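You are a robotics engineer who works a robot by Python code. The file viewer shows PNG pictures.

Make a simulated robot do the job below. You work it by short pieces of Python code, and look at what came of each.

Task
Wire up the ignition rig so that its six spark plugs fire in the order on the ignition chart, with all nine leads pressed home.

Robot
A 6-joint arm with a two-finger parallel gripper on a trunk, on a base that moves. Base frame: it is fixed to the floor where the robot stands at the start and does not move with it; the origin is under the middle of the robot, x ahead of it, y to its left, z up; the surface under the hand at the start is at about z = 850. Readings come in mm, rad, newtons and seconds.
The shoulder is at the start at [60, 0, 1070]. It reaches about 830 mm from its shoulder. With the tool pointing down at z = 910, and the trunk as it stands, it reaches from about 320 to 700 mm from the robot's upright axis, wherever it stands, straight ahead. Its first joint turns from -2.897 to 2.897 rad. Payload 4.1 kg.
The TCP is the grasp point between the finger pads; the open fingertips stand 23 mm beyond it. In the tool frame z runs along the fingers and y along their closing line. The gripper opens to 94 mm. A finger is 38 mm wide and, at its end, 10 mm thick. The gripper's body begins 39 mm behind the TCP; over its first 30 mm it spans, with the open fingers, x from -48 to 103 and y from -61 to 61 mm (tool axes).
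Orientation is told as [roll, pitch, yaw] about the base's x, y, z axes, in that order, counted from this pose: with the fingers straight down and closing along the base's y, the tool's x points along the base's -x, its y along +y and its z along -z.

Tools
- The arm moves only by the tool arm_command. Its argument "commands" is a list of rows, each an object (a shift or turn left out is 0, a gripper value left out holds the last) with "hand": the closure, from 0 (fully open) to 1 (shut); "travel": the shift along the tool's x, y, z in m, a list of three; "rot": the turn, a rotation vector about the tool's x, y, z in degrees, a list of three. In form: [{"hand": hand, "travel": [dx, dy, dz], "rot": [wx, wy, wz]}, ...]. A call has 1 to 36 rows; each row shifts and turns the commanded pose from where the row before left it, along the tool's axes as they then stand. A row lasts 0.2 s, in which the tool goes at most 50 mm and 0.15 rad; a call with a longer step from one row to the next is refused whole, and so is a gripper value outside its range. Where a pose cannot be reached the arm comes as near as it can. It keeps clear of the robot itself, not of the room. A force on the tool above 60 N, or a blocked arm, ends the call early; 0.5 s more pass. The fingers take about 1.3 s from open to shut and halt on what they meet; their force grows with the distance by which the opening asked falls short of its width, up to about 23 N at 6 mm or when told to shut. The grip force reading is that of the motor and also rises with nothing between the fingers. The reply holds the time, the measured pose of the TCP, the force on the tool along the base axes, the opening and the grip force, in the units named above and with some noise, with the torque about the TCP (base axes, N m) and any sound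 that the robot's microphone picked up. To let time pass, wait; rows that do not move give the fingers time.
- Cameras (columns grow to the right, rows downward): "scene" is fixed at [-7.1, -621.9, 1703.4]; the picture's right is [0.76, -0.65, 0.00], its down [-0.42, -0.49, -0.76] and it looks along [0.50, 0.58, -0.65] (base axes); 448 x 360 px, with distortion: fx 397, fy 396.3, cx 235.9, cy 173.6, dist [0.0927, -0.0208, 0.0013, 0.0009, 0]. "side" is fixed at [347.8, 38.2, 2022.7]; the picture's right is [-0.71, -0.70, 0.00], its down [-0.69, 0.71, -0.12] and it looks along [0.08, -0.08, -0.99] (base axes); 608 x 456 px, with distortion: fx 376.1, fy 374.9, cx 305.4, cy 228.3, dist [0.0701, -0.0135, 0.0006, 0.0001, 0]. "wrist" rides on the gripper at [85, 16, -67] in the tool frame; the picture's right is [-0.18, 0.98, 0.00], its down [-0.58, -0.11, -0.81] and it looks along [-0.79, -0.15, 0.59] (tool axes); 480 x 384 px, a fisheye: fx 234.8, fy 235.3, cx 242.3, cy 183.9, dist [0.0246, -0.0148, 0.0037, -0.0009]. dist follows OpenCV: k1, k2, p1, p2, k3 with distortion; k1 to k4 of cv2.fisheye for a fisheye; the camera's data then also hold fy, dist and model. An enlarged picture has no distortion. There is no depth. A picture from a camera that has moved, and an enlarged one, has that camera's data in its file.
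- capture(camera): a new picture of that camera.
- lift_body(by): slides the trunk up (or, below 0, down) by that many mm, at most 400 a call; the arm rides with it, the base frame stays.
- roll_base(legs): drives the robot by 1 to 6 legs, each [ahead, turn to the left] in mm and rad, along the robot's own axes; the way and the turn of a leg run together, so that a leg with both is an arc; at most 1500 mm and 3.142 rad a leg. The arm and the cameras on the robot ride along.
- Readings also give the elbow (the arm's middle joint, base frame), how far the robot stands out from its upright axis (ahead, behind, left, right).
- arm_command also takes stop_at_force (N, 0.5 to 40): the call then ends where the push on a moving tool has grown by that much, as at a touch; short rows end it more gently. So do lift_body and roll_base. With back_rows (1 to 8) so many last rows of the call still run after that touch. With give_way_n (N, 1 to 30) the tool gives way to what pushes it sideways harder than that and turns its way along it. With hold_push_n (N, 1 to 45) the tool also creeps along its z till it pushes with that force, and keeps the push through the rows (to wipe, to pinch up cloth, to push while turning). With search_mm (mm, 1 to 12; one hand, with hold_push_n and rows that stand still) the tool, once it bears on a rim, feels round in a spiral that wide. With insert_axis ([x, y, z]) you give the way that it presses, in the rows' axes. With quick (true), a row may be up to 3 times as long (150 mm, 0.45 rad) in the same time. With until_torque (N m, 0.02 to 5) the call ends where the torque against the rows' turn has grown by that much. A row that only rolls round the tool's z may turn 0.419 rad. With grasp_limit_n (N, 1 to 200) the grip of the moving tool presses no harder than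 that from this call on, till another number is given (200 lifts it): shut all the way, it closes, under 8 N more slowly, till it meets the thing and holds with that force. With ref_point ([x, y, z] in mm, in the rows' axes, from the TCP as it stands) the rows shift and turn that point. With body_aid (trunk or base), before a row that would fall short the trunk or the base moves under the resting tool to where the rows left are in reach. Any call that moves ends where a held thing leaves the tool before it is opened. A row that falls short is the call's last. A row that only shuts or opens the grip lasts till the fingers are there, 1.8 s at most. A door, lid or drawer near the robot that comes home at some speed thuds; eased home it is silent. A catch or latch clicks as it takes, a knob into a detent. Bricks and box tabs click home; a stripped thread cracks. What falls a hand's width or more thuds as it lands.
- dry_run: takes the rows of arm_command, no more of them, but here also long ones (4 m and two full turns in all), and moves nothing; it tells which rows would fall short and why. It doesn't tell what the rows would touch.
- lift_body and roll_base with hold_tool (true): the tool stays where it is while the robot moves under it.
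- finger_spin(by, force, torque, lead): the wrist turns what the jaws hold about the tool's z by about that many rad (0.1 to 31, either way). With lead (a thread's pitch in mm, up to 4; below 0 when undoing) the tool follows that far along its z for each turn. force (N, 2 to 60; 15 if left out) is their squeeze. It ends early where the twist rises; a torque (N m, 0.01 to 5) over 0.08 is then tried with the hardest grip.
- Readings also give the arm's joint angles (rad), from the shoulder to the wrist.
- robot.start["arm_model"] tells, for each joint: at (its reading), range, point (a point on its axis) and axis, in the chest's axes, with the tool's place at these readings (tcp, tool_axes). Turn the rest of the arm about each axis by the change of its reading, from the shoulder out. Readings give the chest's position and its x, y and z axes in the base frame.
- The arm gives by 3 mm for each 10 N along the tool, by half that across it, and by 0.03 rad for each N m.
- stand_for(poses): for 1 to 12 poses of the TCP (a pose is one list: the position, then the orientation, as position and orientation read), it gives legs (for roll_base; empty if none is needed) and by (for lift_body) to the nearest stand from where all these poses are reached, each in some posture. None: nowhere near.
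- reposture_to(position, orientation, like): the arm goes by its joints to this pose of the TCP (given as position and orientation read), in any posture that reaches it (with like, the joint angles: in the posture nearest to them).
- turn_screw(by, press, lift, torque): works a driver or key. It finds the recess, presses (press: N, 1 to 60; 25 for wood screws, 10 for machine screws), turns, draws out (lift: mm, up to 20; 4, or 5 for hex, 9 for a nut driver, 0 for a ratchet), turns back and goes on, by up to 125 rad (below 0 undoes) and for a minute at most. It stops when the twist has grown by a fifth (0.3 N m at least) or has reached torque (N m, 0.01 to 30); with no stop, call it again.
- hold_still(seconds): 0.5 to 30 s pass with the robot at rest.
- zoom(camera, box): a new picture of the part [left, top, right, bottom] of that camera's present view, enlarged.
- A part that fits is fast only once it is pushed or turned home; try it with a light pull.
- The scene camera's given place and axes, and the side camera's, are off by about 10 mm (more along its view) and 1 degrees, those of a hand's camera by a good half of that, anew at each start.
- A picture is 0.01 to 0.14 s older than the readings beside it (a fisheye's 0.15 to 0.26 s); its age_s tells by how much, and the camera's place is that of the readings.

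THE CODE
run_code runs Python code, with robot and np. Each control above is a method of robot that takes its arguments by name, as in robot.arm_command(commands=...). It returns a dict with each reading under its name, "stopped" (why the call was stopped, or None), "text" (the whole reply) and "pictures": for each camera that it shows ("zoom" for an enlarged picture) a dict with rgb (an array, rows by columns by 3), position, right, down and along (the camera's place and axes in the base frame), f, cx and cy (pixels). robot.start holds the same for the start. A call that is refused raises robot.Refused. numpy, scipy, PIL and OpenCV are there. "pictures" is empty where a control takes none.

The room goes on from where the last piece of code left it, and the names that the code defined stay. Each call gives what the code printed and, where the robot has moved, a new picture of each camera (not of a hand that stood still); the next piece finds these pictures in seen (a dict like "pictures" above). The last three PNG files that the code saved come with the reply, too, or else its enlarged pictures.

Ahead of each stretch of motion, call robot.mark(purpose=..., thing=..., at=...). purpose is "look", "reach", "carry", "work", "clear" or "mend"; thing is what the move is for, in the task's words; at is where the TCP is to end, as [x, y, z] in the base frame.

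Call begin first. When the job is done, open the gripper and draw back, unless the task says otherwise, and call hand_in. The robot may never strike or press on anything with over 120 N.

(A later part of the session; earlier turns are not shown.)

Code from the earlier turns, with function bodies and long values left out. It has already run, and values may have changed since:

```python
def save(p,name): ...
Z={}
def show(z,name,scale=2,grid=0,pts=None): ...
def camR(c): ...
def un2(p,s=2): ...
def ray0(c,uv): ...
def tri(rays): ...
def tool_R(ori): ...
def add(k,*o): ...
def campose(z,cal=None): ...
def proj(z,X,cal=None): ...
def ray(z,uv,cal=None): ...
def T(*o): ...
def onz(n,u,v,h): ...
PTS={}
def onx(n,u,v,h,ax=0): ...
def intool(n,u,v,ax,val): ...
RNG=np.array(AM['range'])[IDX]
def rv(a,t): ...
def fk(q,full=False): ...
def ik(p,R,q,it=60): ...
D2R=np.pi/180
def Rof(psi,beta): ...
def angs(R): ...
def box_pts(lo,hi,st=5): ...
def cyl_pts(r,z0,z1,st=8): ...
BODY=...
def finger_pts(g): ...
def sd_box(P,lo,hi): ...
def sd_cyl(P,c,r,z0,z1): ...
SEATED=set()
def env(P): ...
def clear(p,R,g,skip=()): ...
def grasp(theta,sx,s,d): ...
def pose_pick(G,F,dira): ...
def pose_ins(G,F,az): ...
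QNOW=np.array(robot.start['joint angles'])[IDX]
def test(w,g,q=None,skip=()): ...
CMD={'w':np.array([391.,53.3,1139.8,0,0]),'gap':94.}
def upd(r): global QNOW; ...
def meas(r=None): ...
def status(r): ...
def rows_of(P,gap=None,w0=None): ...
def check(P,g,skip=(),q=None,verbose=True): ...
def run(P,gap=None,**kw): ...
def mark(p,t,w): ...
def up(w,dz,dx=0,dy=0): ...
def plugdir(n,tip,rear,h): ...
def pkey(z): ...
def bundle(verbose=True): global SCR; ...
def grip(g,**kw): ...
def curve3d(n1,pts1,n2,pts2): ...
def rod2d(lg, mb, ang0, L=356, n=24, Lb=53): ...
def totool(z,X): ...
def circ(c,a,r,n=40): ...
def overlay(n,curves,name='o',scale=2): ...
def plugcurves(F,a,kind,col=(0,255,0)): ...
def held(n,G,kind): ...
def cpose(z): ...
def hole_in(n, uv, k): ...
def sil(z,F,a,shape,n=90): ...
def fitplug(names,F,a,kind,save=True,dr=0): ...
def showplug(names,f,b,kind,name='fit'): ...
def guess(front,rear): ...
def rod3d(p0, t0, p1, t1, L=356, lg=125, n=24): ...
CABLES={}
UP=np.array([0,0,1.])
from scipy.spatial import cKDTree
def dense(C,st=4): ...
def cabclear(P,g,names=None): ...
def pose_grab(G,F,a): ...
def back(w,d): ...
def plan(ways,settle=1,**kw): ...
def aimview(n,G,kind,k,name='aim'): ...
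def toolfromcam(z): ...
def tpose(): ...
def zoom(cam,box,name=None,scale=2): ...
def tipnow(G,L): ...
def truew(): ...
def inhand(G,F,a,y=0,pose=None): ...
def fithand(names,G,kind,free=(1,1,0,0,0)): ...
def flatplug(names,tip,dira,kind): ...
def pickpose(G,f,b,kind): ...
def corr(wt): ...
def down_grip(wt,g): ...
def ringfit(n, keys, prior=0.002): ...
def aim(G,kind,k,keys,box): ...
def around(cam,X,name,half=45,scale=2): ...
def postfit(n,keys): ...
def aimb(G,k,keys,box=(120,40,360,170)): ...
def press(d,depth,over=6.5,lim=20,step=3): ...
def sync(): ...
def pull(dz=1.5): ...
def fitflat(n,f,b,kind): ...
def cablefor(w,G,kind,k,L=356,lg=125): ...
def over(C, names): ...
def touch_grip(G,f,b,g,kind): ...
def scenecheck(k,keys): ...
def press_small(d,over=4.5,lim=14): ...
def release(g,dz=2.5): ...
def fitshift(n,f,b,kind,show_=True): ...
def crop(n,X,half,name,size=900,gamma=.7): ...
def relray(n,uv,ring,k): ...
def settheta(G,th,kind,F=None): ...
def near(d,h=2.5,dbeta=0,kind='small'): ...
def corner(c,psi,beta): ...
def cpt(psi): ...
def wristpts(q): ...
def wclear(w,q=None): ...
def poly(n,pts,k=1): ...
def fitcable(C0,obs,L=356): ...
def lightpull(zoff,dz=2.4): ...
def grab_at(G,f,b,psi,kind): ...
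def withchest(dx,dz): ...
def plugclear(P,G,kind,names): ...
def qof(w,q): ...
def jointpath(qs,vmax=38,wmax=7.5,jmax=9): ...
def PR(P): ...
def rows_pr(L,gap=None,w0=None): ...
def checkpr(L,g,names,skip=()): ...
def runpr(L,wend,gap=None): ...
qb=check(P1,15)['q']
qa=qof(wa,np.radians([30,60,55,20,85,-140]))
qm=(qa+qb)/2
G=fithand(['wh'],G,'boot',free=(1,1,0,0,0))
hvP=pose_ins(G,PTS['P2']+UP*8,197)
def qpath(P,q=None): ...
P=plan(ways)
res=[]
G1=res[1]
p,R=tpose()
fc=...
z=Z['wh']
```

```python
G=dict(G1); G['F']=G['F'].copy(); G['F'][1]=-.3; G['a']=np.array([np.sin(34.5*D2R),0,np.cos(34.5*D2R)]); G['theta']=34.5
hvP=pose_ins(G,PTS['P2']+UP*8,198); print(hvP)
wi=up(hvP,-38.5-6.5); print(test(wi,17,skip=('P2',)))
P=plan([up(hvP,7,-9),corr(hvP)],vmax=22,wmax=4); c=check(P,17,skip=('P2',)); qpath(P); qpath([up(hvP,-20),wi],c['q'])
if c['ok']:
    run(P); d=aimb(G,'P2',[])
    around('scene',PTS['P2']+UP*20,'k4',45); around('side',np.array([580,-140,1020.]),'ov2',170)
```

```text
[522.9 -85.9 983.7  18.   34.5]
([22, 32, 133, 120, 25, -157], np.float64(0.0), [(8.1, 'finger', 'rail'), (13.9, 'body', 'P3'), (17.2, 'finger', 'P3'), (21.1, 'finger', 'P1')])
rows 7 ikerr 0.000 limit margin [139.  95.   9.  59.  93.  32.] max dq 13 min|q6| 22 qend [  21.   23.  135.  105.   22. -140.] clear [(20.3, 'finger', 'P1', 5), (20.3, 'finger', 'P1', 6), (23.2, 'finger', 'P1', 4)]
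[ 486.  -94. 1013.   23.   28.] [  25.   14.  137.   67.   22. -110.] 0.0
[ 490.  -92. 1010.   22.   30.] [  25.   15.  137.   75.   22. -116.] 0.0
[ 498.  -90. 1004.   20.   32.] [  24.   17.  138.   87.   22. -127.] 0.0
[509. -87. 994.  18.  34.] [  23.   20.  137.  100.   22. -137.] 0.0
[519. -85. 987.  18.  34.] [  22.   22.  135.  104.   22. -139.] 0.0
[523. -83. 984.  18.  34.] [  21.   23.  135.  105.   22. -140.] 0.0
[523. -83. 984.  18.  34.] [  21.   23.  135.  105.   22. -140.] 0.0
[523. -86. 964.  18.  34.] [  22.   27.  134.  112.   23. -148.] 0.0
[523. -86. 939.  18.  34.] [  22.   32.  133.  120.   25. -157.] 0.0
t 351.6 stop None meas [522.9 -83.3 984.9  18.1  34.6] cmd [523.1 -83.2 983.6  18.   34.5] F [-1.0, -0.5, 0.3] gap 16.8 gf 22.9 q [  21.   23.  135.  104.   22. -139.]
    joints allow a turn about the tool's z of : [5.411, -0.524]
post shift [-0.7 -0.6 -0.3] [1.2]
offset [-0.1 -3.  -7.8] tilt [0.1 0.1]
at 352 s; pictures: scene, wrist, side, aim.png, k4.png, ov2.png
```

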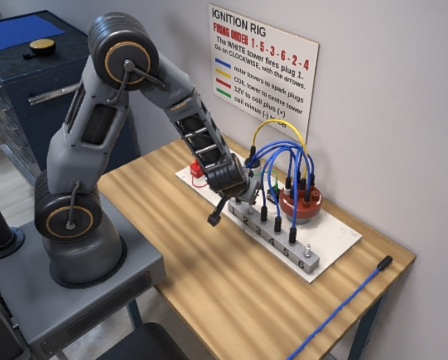

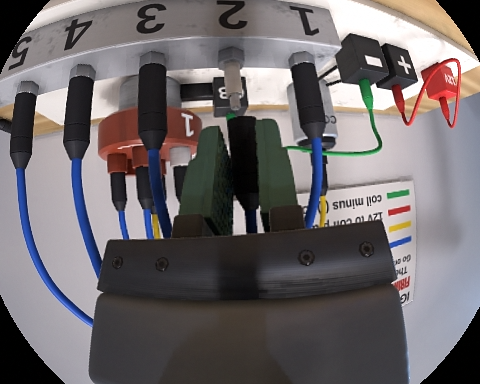

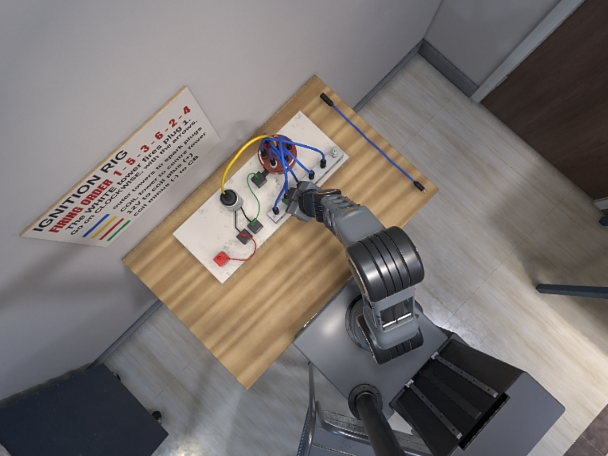

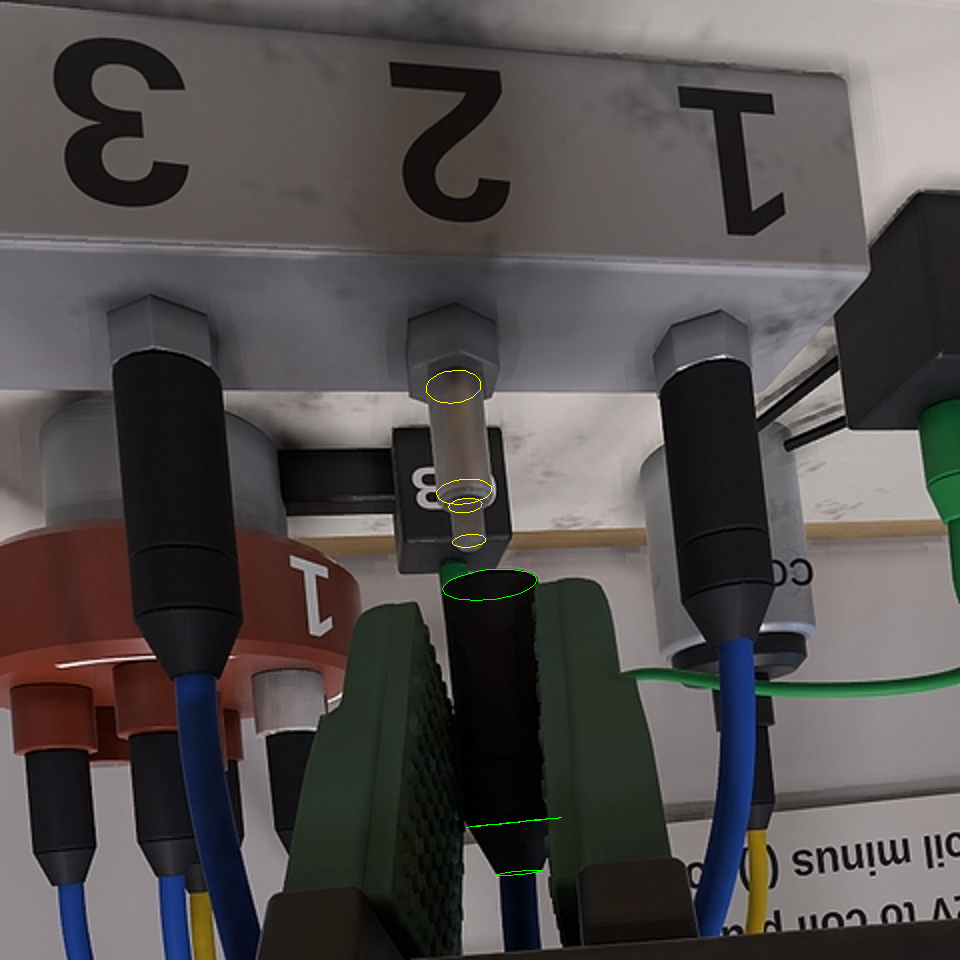

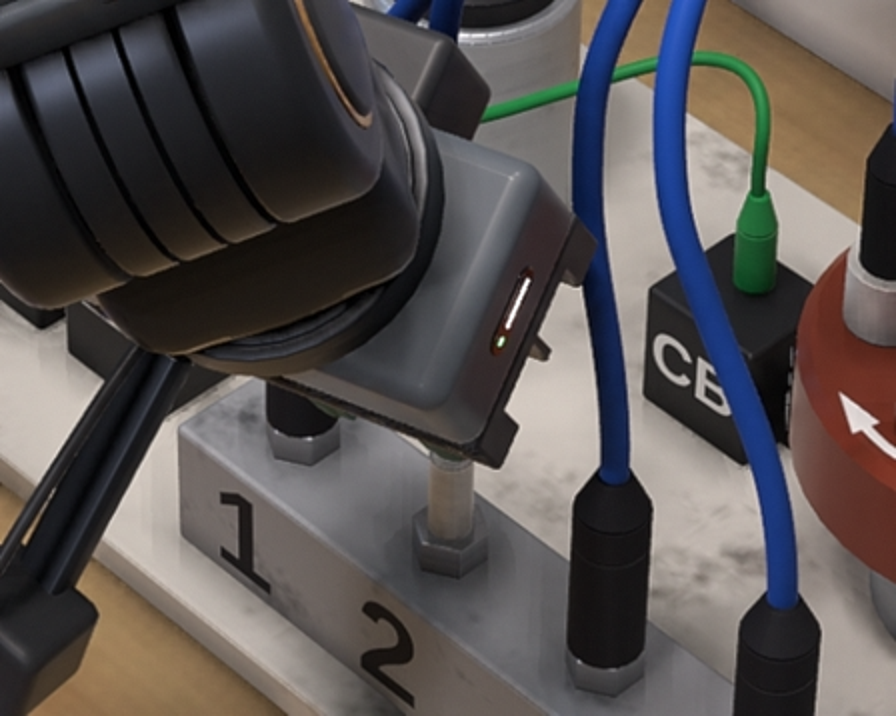

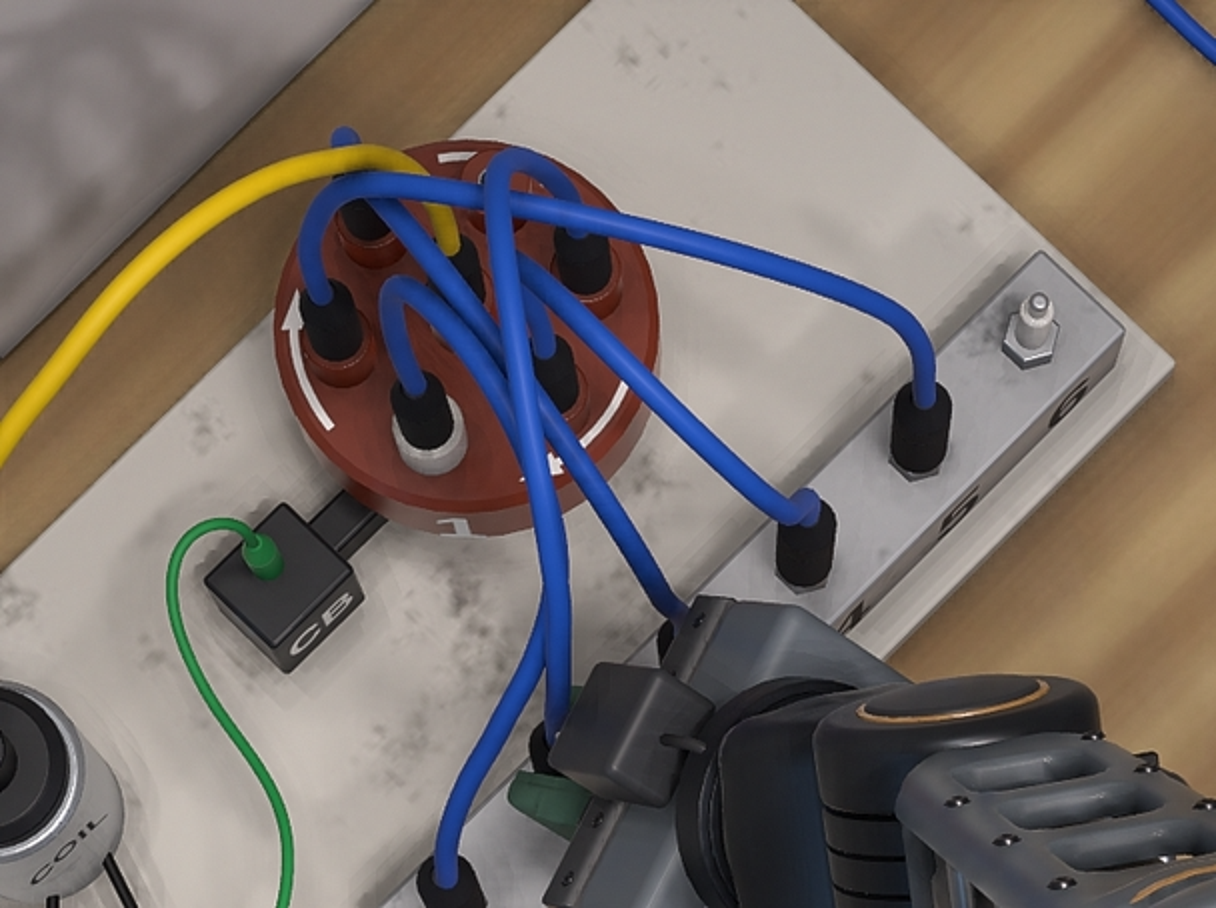

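```python
zoff=meas()[2]-CMD['w'][2]
mark('work','press boot home on spark plug 2',up(CMD['w'],-38.5,d[0],d[1]))
r=press(d,30.5,step=3.5); print(r.get('heard'))
zoom('wrist',[120,40,360,200],'wa',2)
```

```text
t 355.2 stop None meas [524.8 -85.9 947.   18.2  35.5] cmd [523.  -86.1 938.9  18.   34.5] F [1.7, 2.1, 14.9] gap 16.8 gf 23.2 q [  22.   31.  133.  119.   25. -156.]
    mean force : [2.34, 1.56, 14.82]
    joints allow a turn about the tool's z of : [5.76, -0.175]
    heard : snap
went 36.6 of 38.3
snap
at 355 s; pictures: scene, wrist, side, wa.png
```

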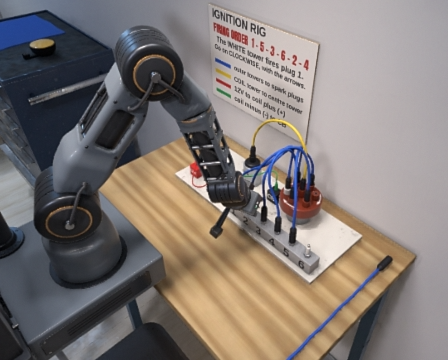

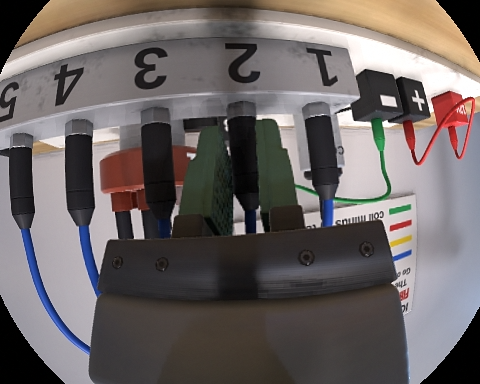

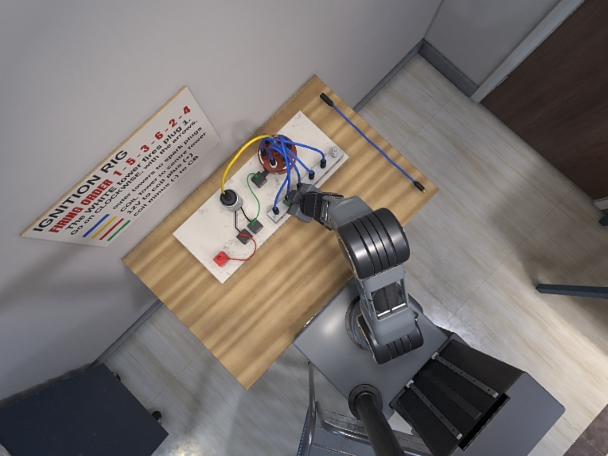

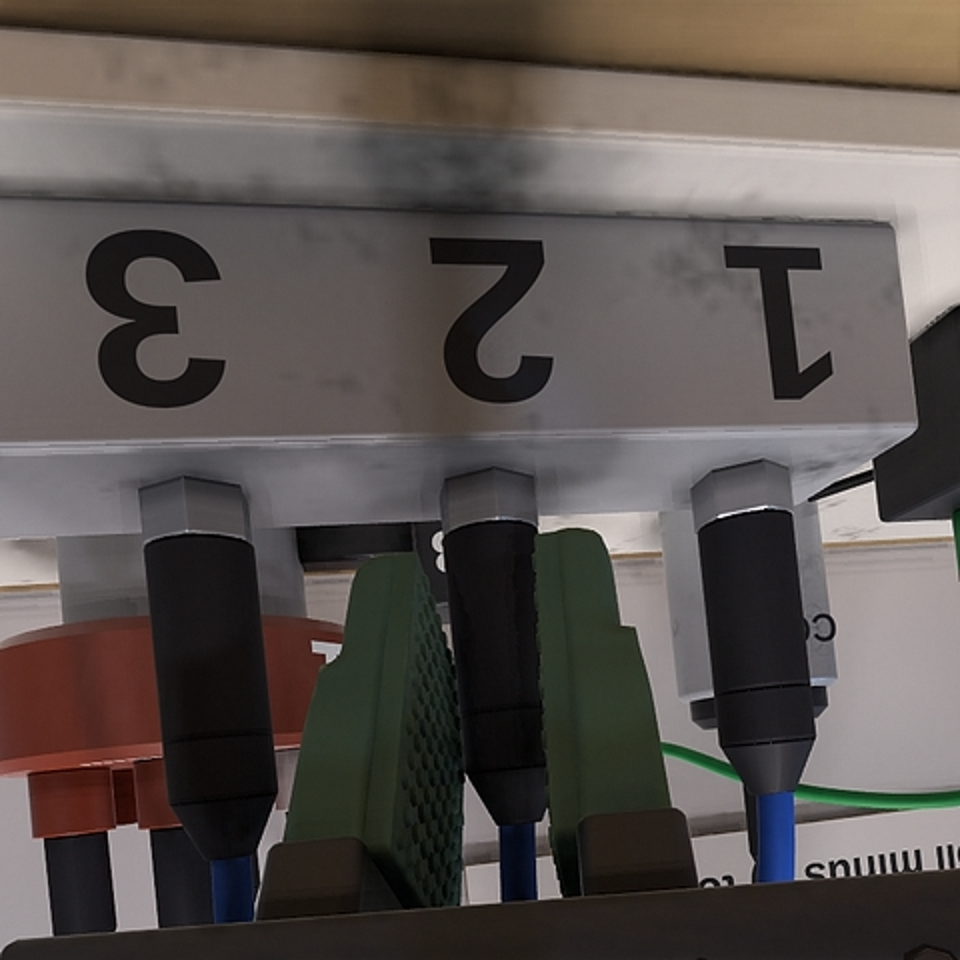

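```python
lightpull(zoff,3.2)
mark('clear','boot on spark plug 2',back(CMD['w'],50))
release(26,-2.5); SEATED|={'P2'}
around('scene',np.array([700,-403,858.]),'s60',50); around('side',np.array([700,-403,858.]),'d60',50)
around('side',np.array([480,-380,858.]),'d61',260)
```

```text
t 356.1 stop None meas [524.6 -85.4 947.6  18.   34.2] cmd [523.  -86.1 948.9  18.   34.5] F [2.9, 0.9, -9.5] gap 16.8 gf 23.1 q [  21.   30.  133.  117.   24. -153.]
    mean force : [3.73, 0.23, -9.91]
    joints allow a turn about the tool's z of : [5.585, -0.349]
rose 0.7
t 356.6 stop None meas [524.4 -85.5 947.5  18.2  34.5] cmd [523.  -86.1 946.4  18.   34.5] F [2.2, -0.1, 1.4] gap 16.8 gf 23.1 q [  22.   30.  133.  117.   24. -154.]
    joints allow a turn about the tool's z of : [5.585, -0.349]
t 357.4 stop None meas [523.6 -84.6 947.8  17.9  34.7] cmd [523.  -86.1 946.4  18.   34.5] F [-0.6, 0.6, 0.7] gap 25.8 gf 0.0 q [  22.   30.  133.  118.   24. -154.]
    mean force : [1.34, -0.17, 0.44]
    joints allow a turn about the tool's z of : [5.585, -0.349]
at 357 s; pictures: scene, wrist, side, s60.png, d60.png, d61.png
```

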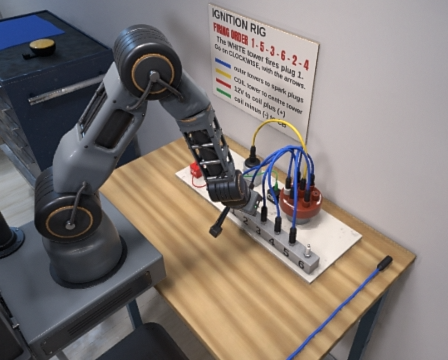

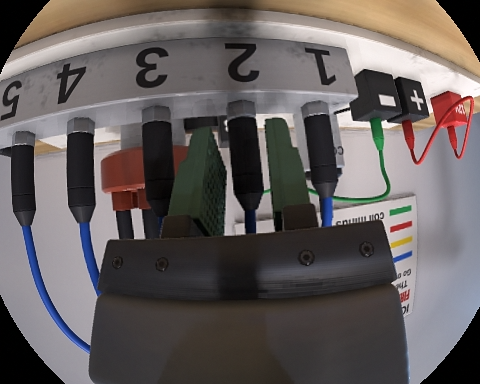

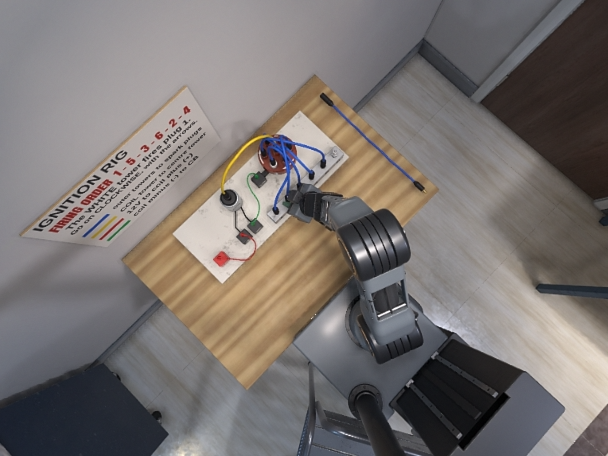

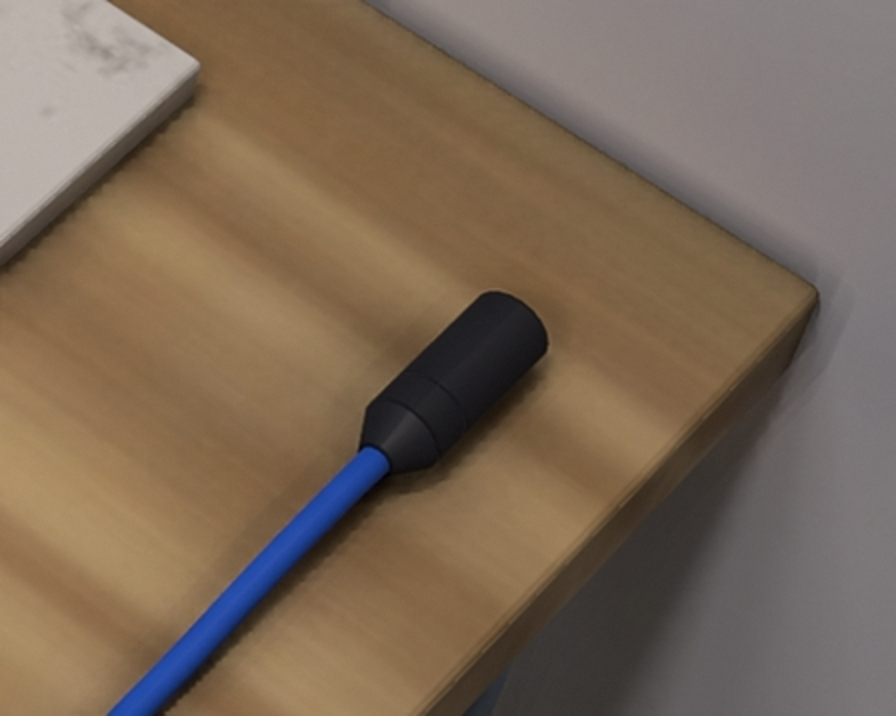

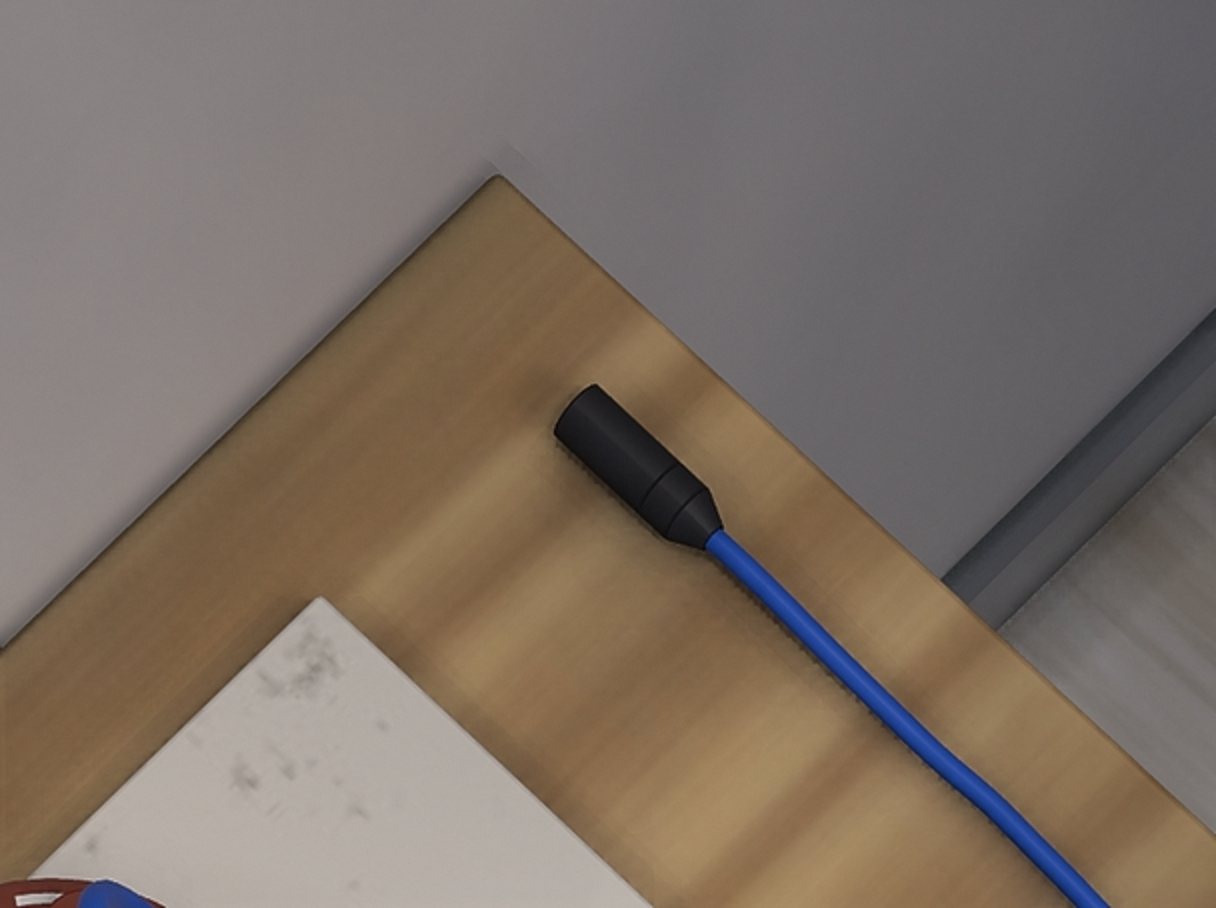

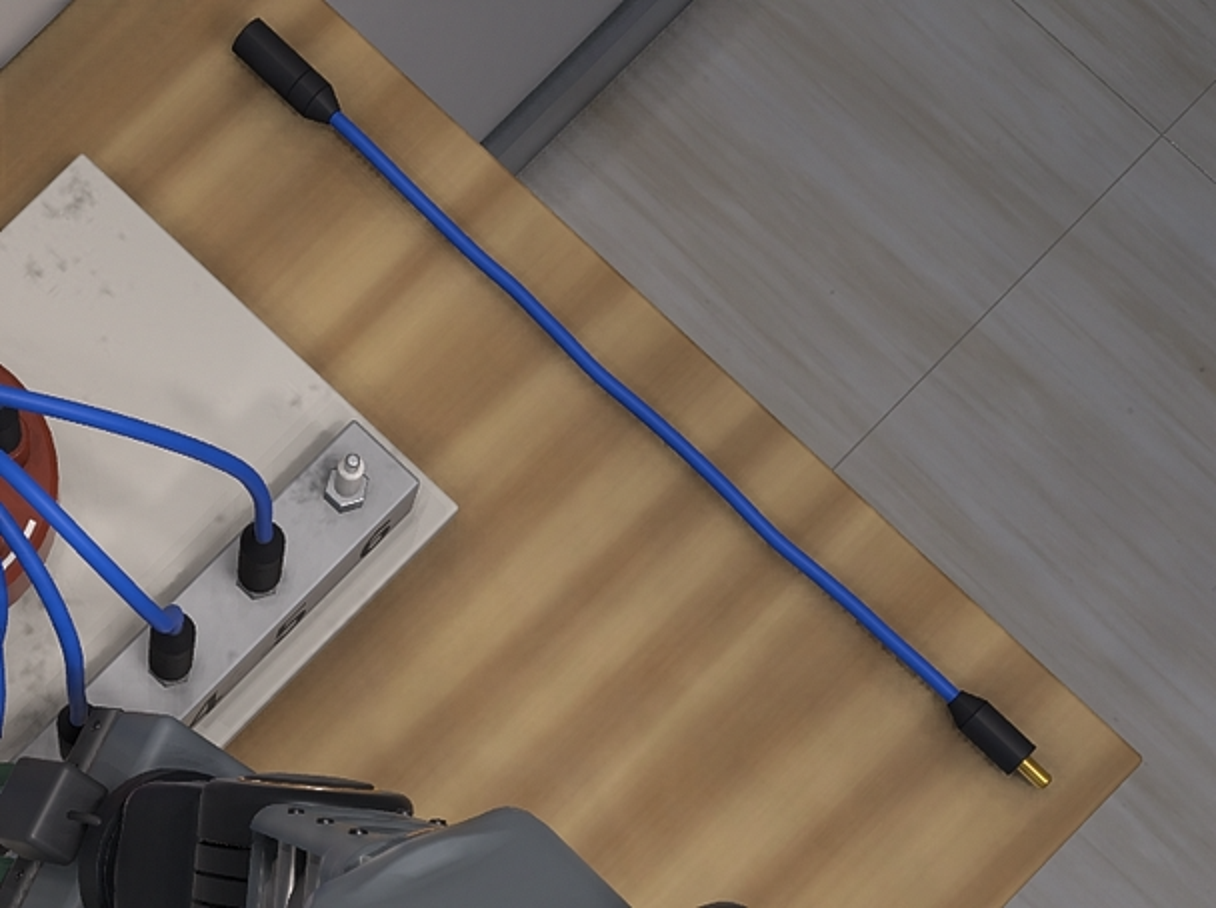

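```python
f,b=flatplug(['s60','d60'],(718,-403),0,'boot')
print(np.degrees(qa).round(),np.degrees(qm).round(),np.degrees(qb).round()); print(fk(qa)[0].round(),fk(qb)[0].round())
print(np.degrees(RNG).round().tolist())
G=grasp(30,1,27,8.2); wp=pickpose(G,f,b,'boot'); print(wp)
qp=qof(wp,np.radians([46,77,61,-80,-39,-130])); print(test(wp,27,qp))
for dz in (20,50,80): print(dz,test(up(wp,dz),27,qp))
for az in (230,250,270,280,290,300):
    w_=pose_ins(G,PTS['P6']-UP*30.5,az); print(az,w_,test(w_,18,q=np.radians([50,45,100,30,50,-120]),skip=('P6',)))
```

```text
F [ 716.8 -405.4  858.5] dir -0.3 dip 0.6 moved [-1.2 -2.3  0.2 -0.   0.3] score 1.16
[  32.   73.   26.   17.  101. -140.] [  33.   60.   62.  -27.   32. -139.] [  43.   59.   83.  -71.  -38. -138.]
[ 655. -269. 1034.] [ 671. -352.  952.]
[[-164.0, 164.0], [-84.0, 118.0], [2.0, 147.0], [-164.0, 164.0], [-115.0, 115.0], [-172.0, 172.0]]
[ 679.4 -405.2  878.3  179.7  -60. ]
([46, 76, 62, -79, -39, -131], np.float64(0.0), [(0.3, 'finger', 'table'), (11.7, 'block', 'table'), (23.5, 'body', 'table'), (36.6, 'body', 'board')])
20 ([46, 73, 64, -80, -39, -130], np.float64(0.0), [(20.3, 'finger', 'table'), (31.7, 'block', 'table'), (43.5, 'body', 'table'), (47.7, 'body', 'board')])
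50 ([46, 69, 67, -82, -39, -127], np.float64(0.0), [(50.3, 'finger', 'table'), (61.7, 'block', 'table'), (69.1, 'finger', 'wall'), (72.0, 'body', 'board')])
80 ([46, 65, 70, -84, -38, -125], np.float64(0.0), [(69.1, 'finger', 'wall'), (80.3, 'finger', 'table'), (89.7, 'body', 'P6'), (91.7, 'block', 'table')])
230 [ 528.6 -294.3  945.7   50.    30. ] ([47, 48, 93, 40, 51, -126], np.float64(0.0), [(15.4, 'finger', 'rail'), (24.7, 'finger', 'P5'), (52.6, 'body', 'P5'), (56.3, 'finger', 'board')])
250 [ 534.6 -297.7  945.7   70.    30. ] ([46, 53, 83, 31, 62, -134], np.float64(0.0), [(15.4, 'finger', 'rail'), (30.7, 'finger', 'P5'), (56.3, 'finger', 'board'), (60.1, 'body', 'P5')])
270 [ 541.3 -298.9  945.7   90.    30. ] ([44, 58, 73, 22, 72, -145], np.float64(0.0), [(15.4, 'finger', 'rail'), (34.5, 'finger', 'P5'), (56.3, 'finger', 'board'), (62.7, 'body', 'P5')])
280 [ 544.7 -298.6  945.7  100.    30. ] ([42, 60, 68, 18, 77, -150], np.float64(0.0), [(15.4, 'finger', 'rail'), (32.8, 'finger', 'P5'), (56.3, 'finger', 'board'), (62.0, 'body', 'P5')])
290 [ 548.1 -297.7  945.7  110.    30. ] ([41, 62, 64, 14, 81, -156], np.float64(0.0), [(15.4, 'finger', 'rail'), (30.5, 'finger', 'P5'), (56.3, 'finger', 'board'), (59.9, 'body', 'P5')])
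300 [ 551.2 -296.2  945.7  120.    30. ] ([39, 64, 61, 10, 84, -163], np.float64(0.0), [(15.4, 'finger', 'rail'), (27.3, 'finger', 'P5'), (56.3, 'finger', 'board'), (56.7, 'body', 'P5')])
at 357 s; pictures: fit.png
```

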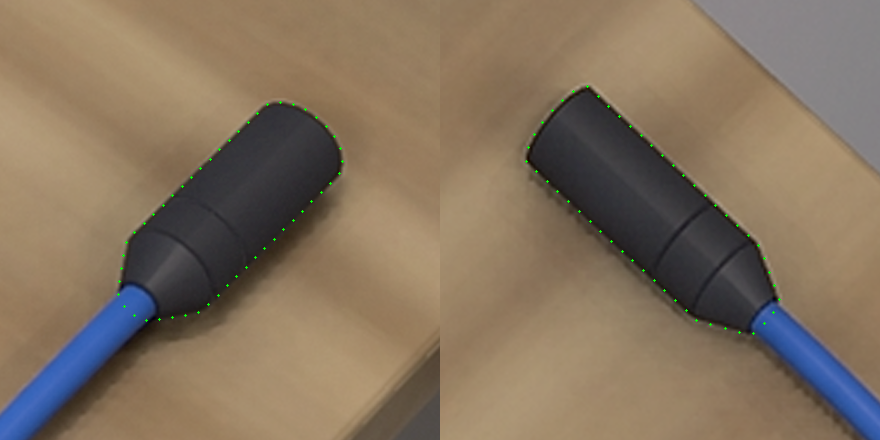

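```python
from scipy.optimize import least_squares
def qpos(p,wr,q0=None):
    q0=QNOW if q0 is None else q0
    s=least_squares(lambda x: fk(np.r_[x,np.radians(wr)])[0]-np.array(p,float),q0[:3]); return np.r_[s.x,np.radians(wr)]
def armclear(q):
    Pw=wristpts(q); tr=cKDTree(Pw)
    o=[(round(float(v.min())),k) for k,v in env(Pw).items()]+[(round(float(tr.query(dense(C))[0].min()-3)),'cab'+k) for k,C in CABLES.items()]
    return sorted(o)[0]
def showq(Q,g,names,skip=()):
    Pt=np.vstack([BODY[k] for k in BODY if k!='wrist']+[finger_pts(g)]); tr=cKDTree(Pt); C=np.vstack([dense(CABLES[k]) for k in names])
    for q in Q:
        p,R=fk(q); cl=[c for c in clear(p,R,g,skip) if c[1]!='wrist'][:1]
        print(np.degrees(q).round().astype(int),p.round(),'z',R[:,2].round(2),cl,'cab',int(tr.query((C-p)@R)[0].min()-3.5),armclear(q))
CABLES['D']=rod3d(PTS['D']+UP*38,UP,PTS['P2']+UP*21,UP)
hv=up(wp,22); qh=qof(hv,qp); w0=CMD['w'].copy(); q0=qof(w0,QNOW)
q1=qof(back(w0,45),q0); q2=qof(np.array([466,-135,1015,30,26]),q1); print(np.degrees(q1).round(),np.degrees(q2).round())
q3=qpos([480,-265,1030],[10,14,-100]); q4=qpos([590,-385,990],[-55,-22,-120]); q5=qof(up(hv,30,-8),qh)
Q=jointpath([q0,q1,q2,q3,q4,q5,qh]); showq(Q,27,['A','E','B','W'])
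```

```text
[  25.   21.  139.  105.   23. -144.] [  33.   15.  135.   54.   29. -111.]
[  24   23  138  109   24 -147] [502. -91. 976.] z [ 0.5  0.2 -0.8] [(8.5, 'finger', 'P2')] cab 20 (52, 'cabE')
[  26   20  139  101   24 -140] [495. -97. 989.] z [ 0.5  0.2 -0.8] [(19.4, 'finger', 'P3')] cab 18 (56, 'cabE')
[  27   18  138   92   25 -134] [ 492. -103.  998.] z [ 0.5  0.2 -0.8] [(24.7, 'finger', 'P3')] cab 15 (58, 'cabE')
[  29   17  138   83   26 -127] [ 488. -108. 1006.] z [ 0.5  0.2 -0.8] [(31.2, 'finger', 'P3')] cab 14 (61, 'cabE')
[  30   16  137   74   27 -121] [ 482. -114. 1011.] z [ 0.5  0.2 -0.8] [(37.5, 'finger', 'P3')] cab 15 (64, 'cabE')
[  32   15  136   65   28 -116] [ 476. -121. 1014.] z [ 0.4  0.2 -0.9] [(42.8, 'finger', 'P3')] cab 19 (67, 'cabE')
[  33   15  135   57   29 -112] [ 468. -131. 1015.] z [ 0.4  0.2 -0.9] [(47.7, 'finger', 'P3')] cab 25 (71, 'cabE')
[  34   15  134   48   28 -109] [ 462. -146. 1014.] z [ 0.3  0.2 -0.9] [(54.5, 'finger', 'P3')] cab 33 (73, 'cabE')
[  35   16  132   39   26 -106] [ 459. -169. 1014.] z [ 0.3  0.1 -0.9] [(51.9, 'finger', 'P4')] cab 34 (75, 'cabE')
[  36   16  130   30   23 -103] [ 462. -196. 1016.] z [ 0.3  0.  -0.9] [(54.8, 'finger', 'P4')] cab 38 (77, 'cabE')
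[  37   17  128   23   20 -101] [ 467. -223. 1020.] z [ 0.3 -0.1 -0.9] [(50.9, 'finger', 'P5')] cab 39 (80, 'cabE')
[  38   18  126   15   16 -100] [ 474. -248. 1025.] z [ 0.3 -0.2 -0.9] [(54.7, 'finger', 'P5')] cab 40 (85, 'cabE')
[  39   19  124    8   13 -100] [ 482. -270. 1031.] z [ 0.3 -0.2 -0.9] [(61.2, 'finger', 'P5')] cab 50 (90, 'cabE')
[  39   20  122    2   10 -101] [ 489. -290. 1035.] z [ 0.4 -0.3 -0.9] [(68.6, 'finger', 'P5')] cab 57 (96, 'cabE')
[  40   21  120   -4    8 -102] [ 496. -307. 1037.] z [ 0.4 -0.3 -0.9] [(77.6, 'finger', 'P6')] cab 59 (98, 'cabA')
[  41   23  119  -10    5 -103] [ 504. -322. 1037.] z [ 0.4 -0.4 -0.8] [(77.9, 'finger', 'P6')] cab 62 (97, 'cabA')
[  41   25  117  -16    1 -105] [ 512. -336. 1036.] z [ 0.4 -0.4 -0.8] [(80.5, 'finger', 'P6')] cab 64 (95, 'cabA')
[  42   27  115  -21   -2 -107] [ 520. -347. 1033.] z [ 0.5 -0.4 -0.8] [(84.6, 'finger', 'P6')] cab 68 (94, 'cabA')
[  43   29  113  -26   -5 -109] [ 530. -357. 1029.] z [ 0.5 -0.4 -0.8] [(89.6, 'finger', 'P6')] cab 72 (92, 'cabA')
[  43   32  112  -32   -8 -111] [ 539. -365. 1024.] z [ 0.6 -0.4 -0.7] [(94.6, 'finger', 'P6')] cab 75 (92, 'cabA')
[  44   34  110  -37  -11 -113] [ 550. -372. 1018.] z [ 0.6 -0.4 -0.7] [(94.8, 'block', 'P6')] cab 79 (91, 'cabA')
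[  44   37  107  -42  -14 -115] [ 560. -377. 1011.] z [ 0.6 -0.4 -0.7] [(87.7, 'block', 'P6')] cab 77 (91, 'cabA')
[  45   39  105  -47  -17 -117] [ 571. -381. 1003.] z [ 0.7 -0.3 -0.7] [(79.9, 'block', 'P6')] cab 75 (91, 'cabA')
[  45   42  102  -52  -20 -119] [ 583. -384.  995.] z [ 0.7 -0.3 -0.6] [(73.1, 'block', 'P6')] cab 75 (92, 'cabA')
[  45   45   99  -57  -24 -121] [ 597. -386.  986.] z [ 0.7 -0.3 -0.6] [(69.4, 'block', 'P6')] cab 76 (94, 'cabA')
[  46   49   95  -63  -27 -122] [ 612. -389.  980.] z [ 0.8 -0.2 -0.6] [(71.9, 'block', 'P6')] cab 80 (95, 'P6')
[  46   52   90  -67  -30 -124] [ 627. -392.  975.] z [ 0.8 -0.2 -0.6] [(77.3, 'block', 'P6')] cab 87 (92, 'P6')
[  46   56   85  -72  -33 -125] [ 641. -395.  968.] z [ 0.8 -0.1 -0.5] [(77.4, 'body', 'P6')] cab 96 (91, 'P6')
[  46   60   79  -77  -36 -127] [ 655. -398.  958.] z [ 0.8 -0.1 -0.5] [(75.9, 'body', 'P6')] cab 107 (91, 'P6')
[  46   66   71  -81  -39 -129] [ 670. -404.  936.] z [ 0.9 -0.  -0.5] [(57.7, 'finger', 'table')] cab 120 (92, 'P6')
[  46   73   64  -80  -39 -129] [ 679. -405.  900.] z [ 0.9 -0.  -0.5] [(22.3, 'finger', 'table')] cab 128 (66, 'table')
at 357 s; pictures: none, as the robot has not moved
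```

```python
run(plan([back(w0,50)],settle=0,vmax=25))
zoom('wrist',[120,20,360,180],'wa',2)
q0=qof(CMD['w'],QNOW); q2=qof(np.array([464,-140,1015,30,25]),q0)
Q=jointpath([q0,q2,q3,q4,q5,qh],jmax=10); Q=np.vstack([(q0+Q[0])/2,Q[:-1],Q[-2]*.35+Q[-1]*.65,Q[-1],Q[-1]]); L=[fk(q) for q in Q]; print(len(L))
showq(Q[:8],27,['A','E','B','W'])
dr=robot.dry_run(commands=rows_pr(L,27)); print(dr['text'])
```

```text
t 358.9 stop None meas [495.9 -93.8 987.8  17.8  34.7] cmd [494.7 -94.5 987.9  18.1  34.5] F [-0.5, 0.4, -0.7] gap 25.8 gf 0.1 q [  25.   20.  139.  103.   23. -142.]
    joints allow a turn about the tool's z of : [5.411, -0.524]
31
[  26   19  139   98   25 -138] [494. -95. 994.] z [ 0.5  0.2 -0.8] [(24.0, 'finger', 'P3')] cab 20 (58, 'cabE')
[  27   18  139   93   26 -134] [492. -96. 999.] z [ 0.5  0.2 -0.8] [(27.8, 'finger', 'P3')] cab 19 (59, 'cabE')
[  29   17  138   83   28 -126] [ 487. -101. 1007.] z [ 0.5  0.2 -0.8] [(33.8, 'finger', 'P3')] cab 17 (62, 'cabE')
[  30   16  137   73   29 -119] [ 480. -110. 1011.] z [ 0.5  0.2 -0.8] [(39.0, 'finger', 'P3')] cab 17 (65, 'cabE')
[  32   15  136   63   29 -114] [ 473. -122. 1014.] z [ 0.4  0.2 -0.9] [(43.7, 'finger', 'P3')] cab 22 (68, 'cabE')
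[  33   15  134   53   29 -109] [ 466. -137. 1015.] z [ 0.4  0.2 -0.9] [(50.2, 'finger', 'P3')] cab 29 (72, 'cabE')
[  35   15  133   43   28 -106] [ 460. -156. 1015.] z [ 0.3  0.2 -0.9] [(54.3, 'finger', 'P4')] cab 34 (75, 'cabE')
[  36   16  131   34   25 -104] [ 459. -183. 1015.] z [ 0.3  0.1 -0.9] [(52.9, 'finger', 'P4')] cab 36 (77, 'cabE')
every row is in reach
at 359 s; pictures: scene, wrist, side, wa.png
```

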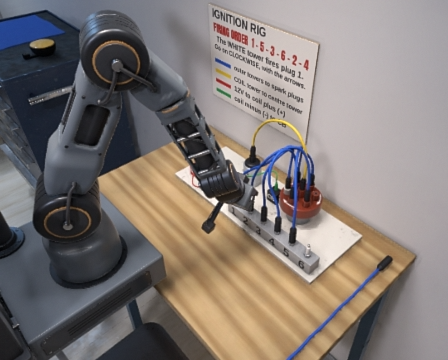

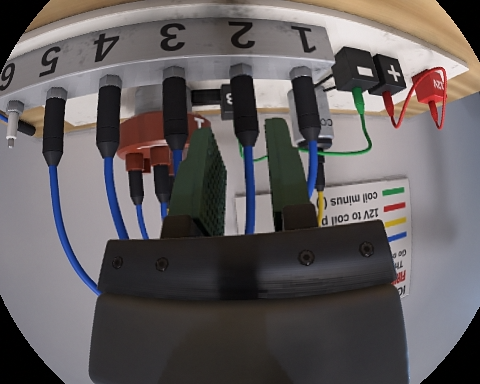

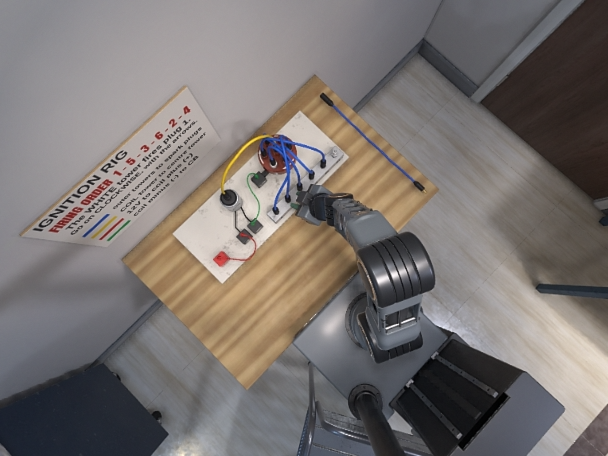

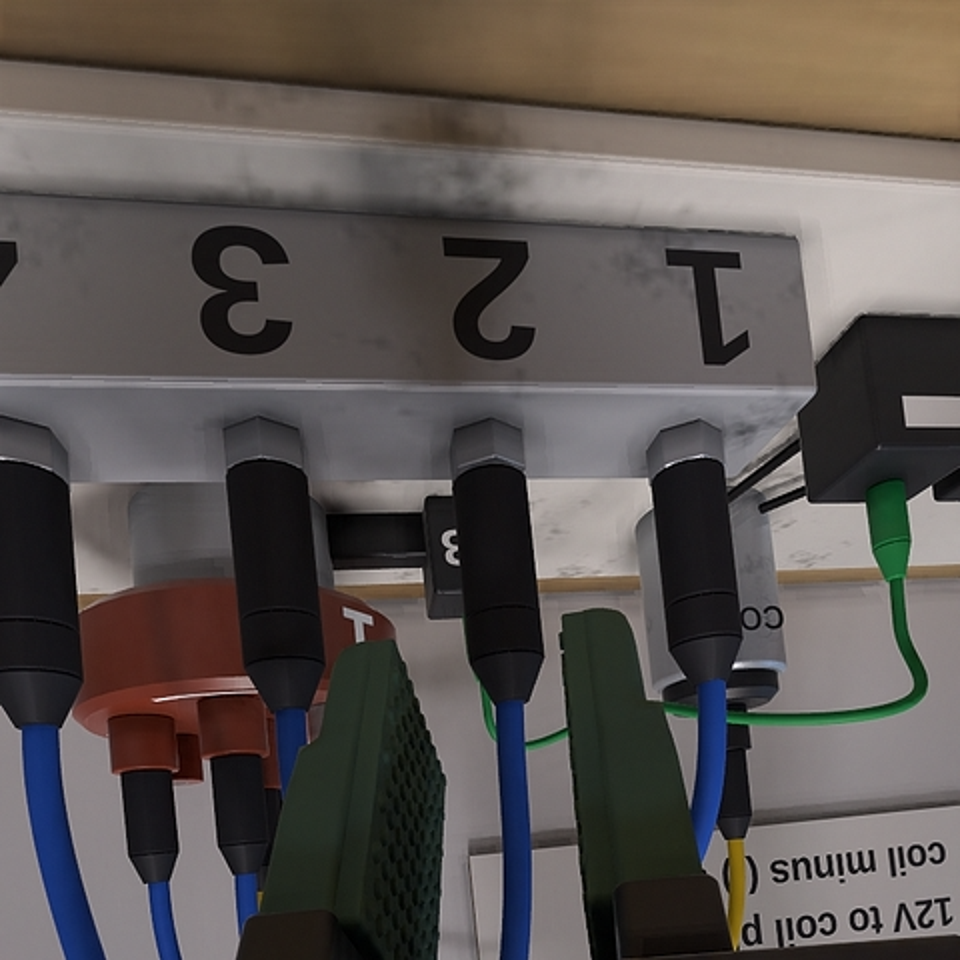

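```python
mark('reach','boot of the last blue lead',wp)
runpr(L,hv,27)
zoom('wrist',[170,50,330,230],'w61',2); f2,b2=fitflat('w61',f,b,'boot')
```

```text
t 365.5 stop None meas [ 680.  -404.7  899.6  179.6  -59.9] cmd [ 679.4 -405.2  900.3  179.7  -60. ] F [-0.3, 0.8, -0.2] gap 26.6 gf 0.0 q [  46.   73.   64.  -81.  -39. -129.]
    joints allow a turn about the tool's z of : [5.236, -0.698]
flat F [ 716.3 -408.3  858.5] dir -0.6 moved [-0.5 -2.8 -0.1]
at 365 s; pictures: scene, wrist, side, w61.png, fit.png
```

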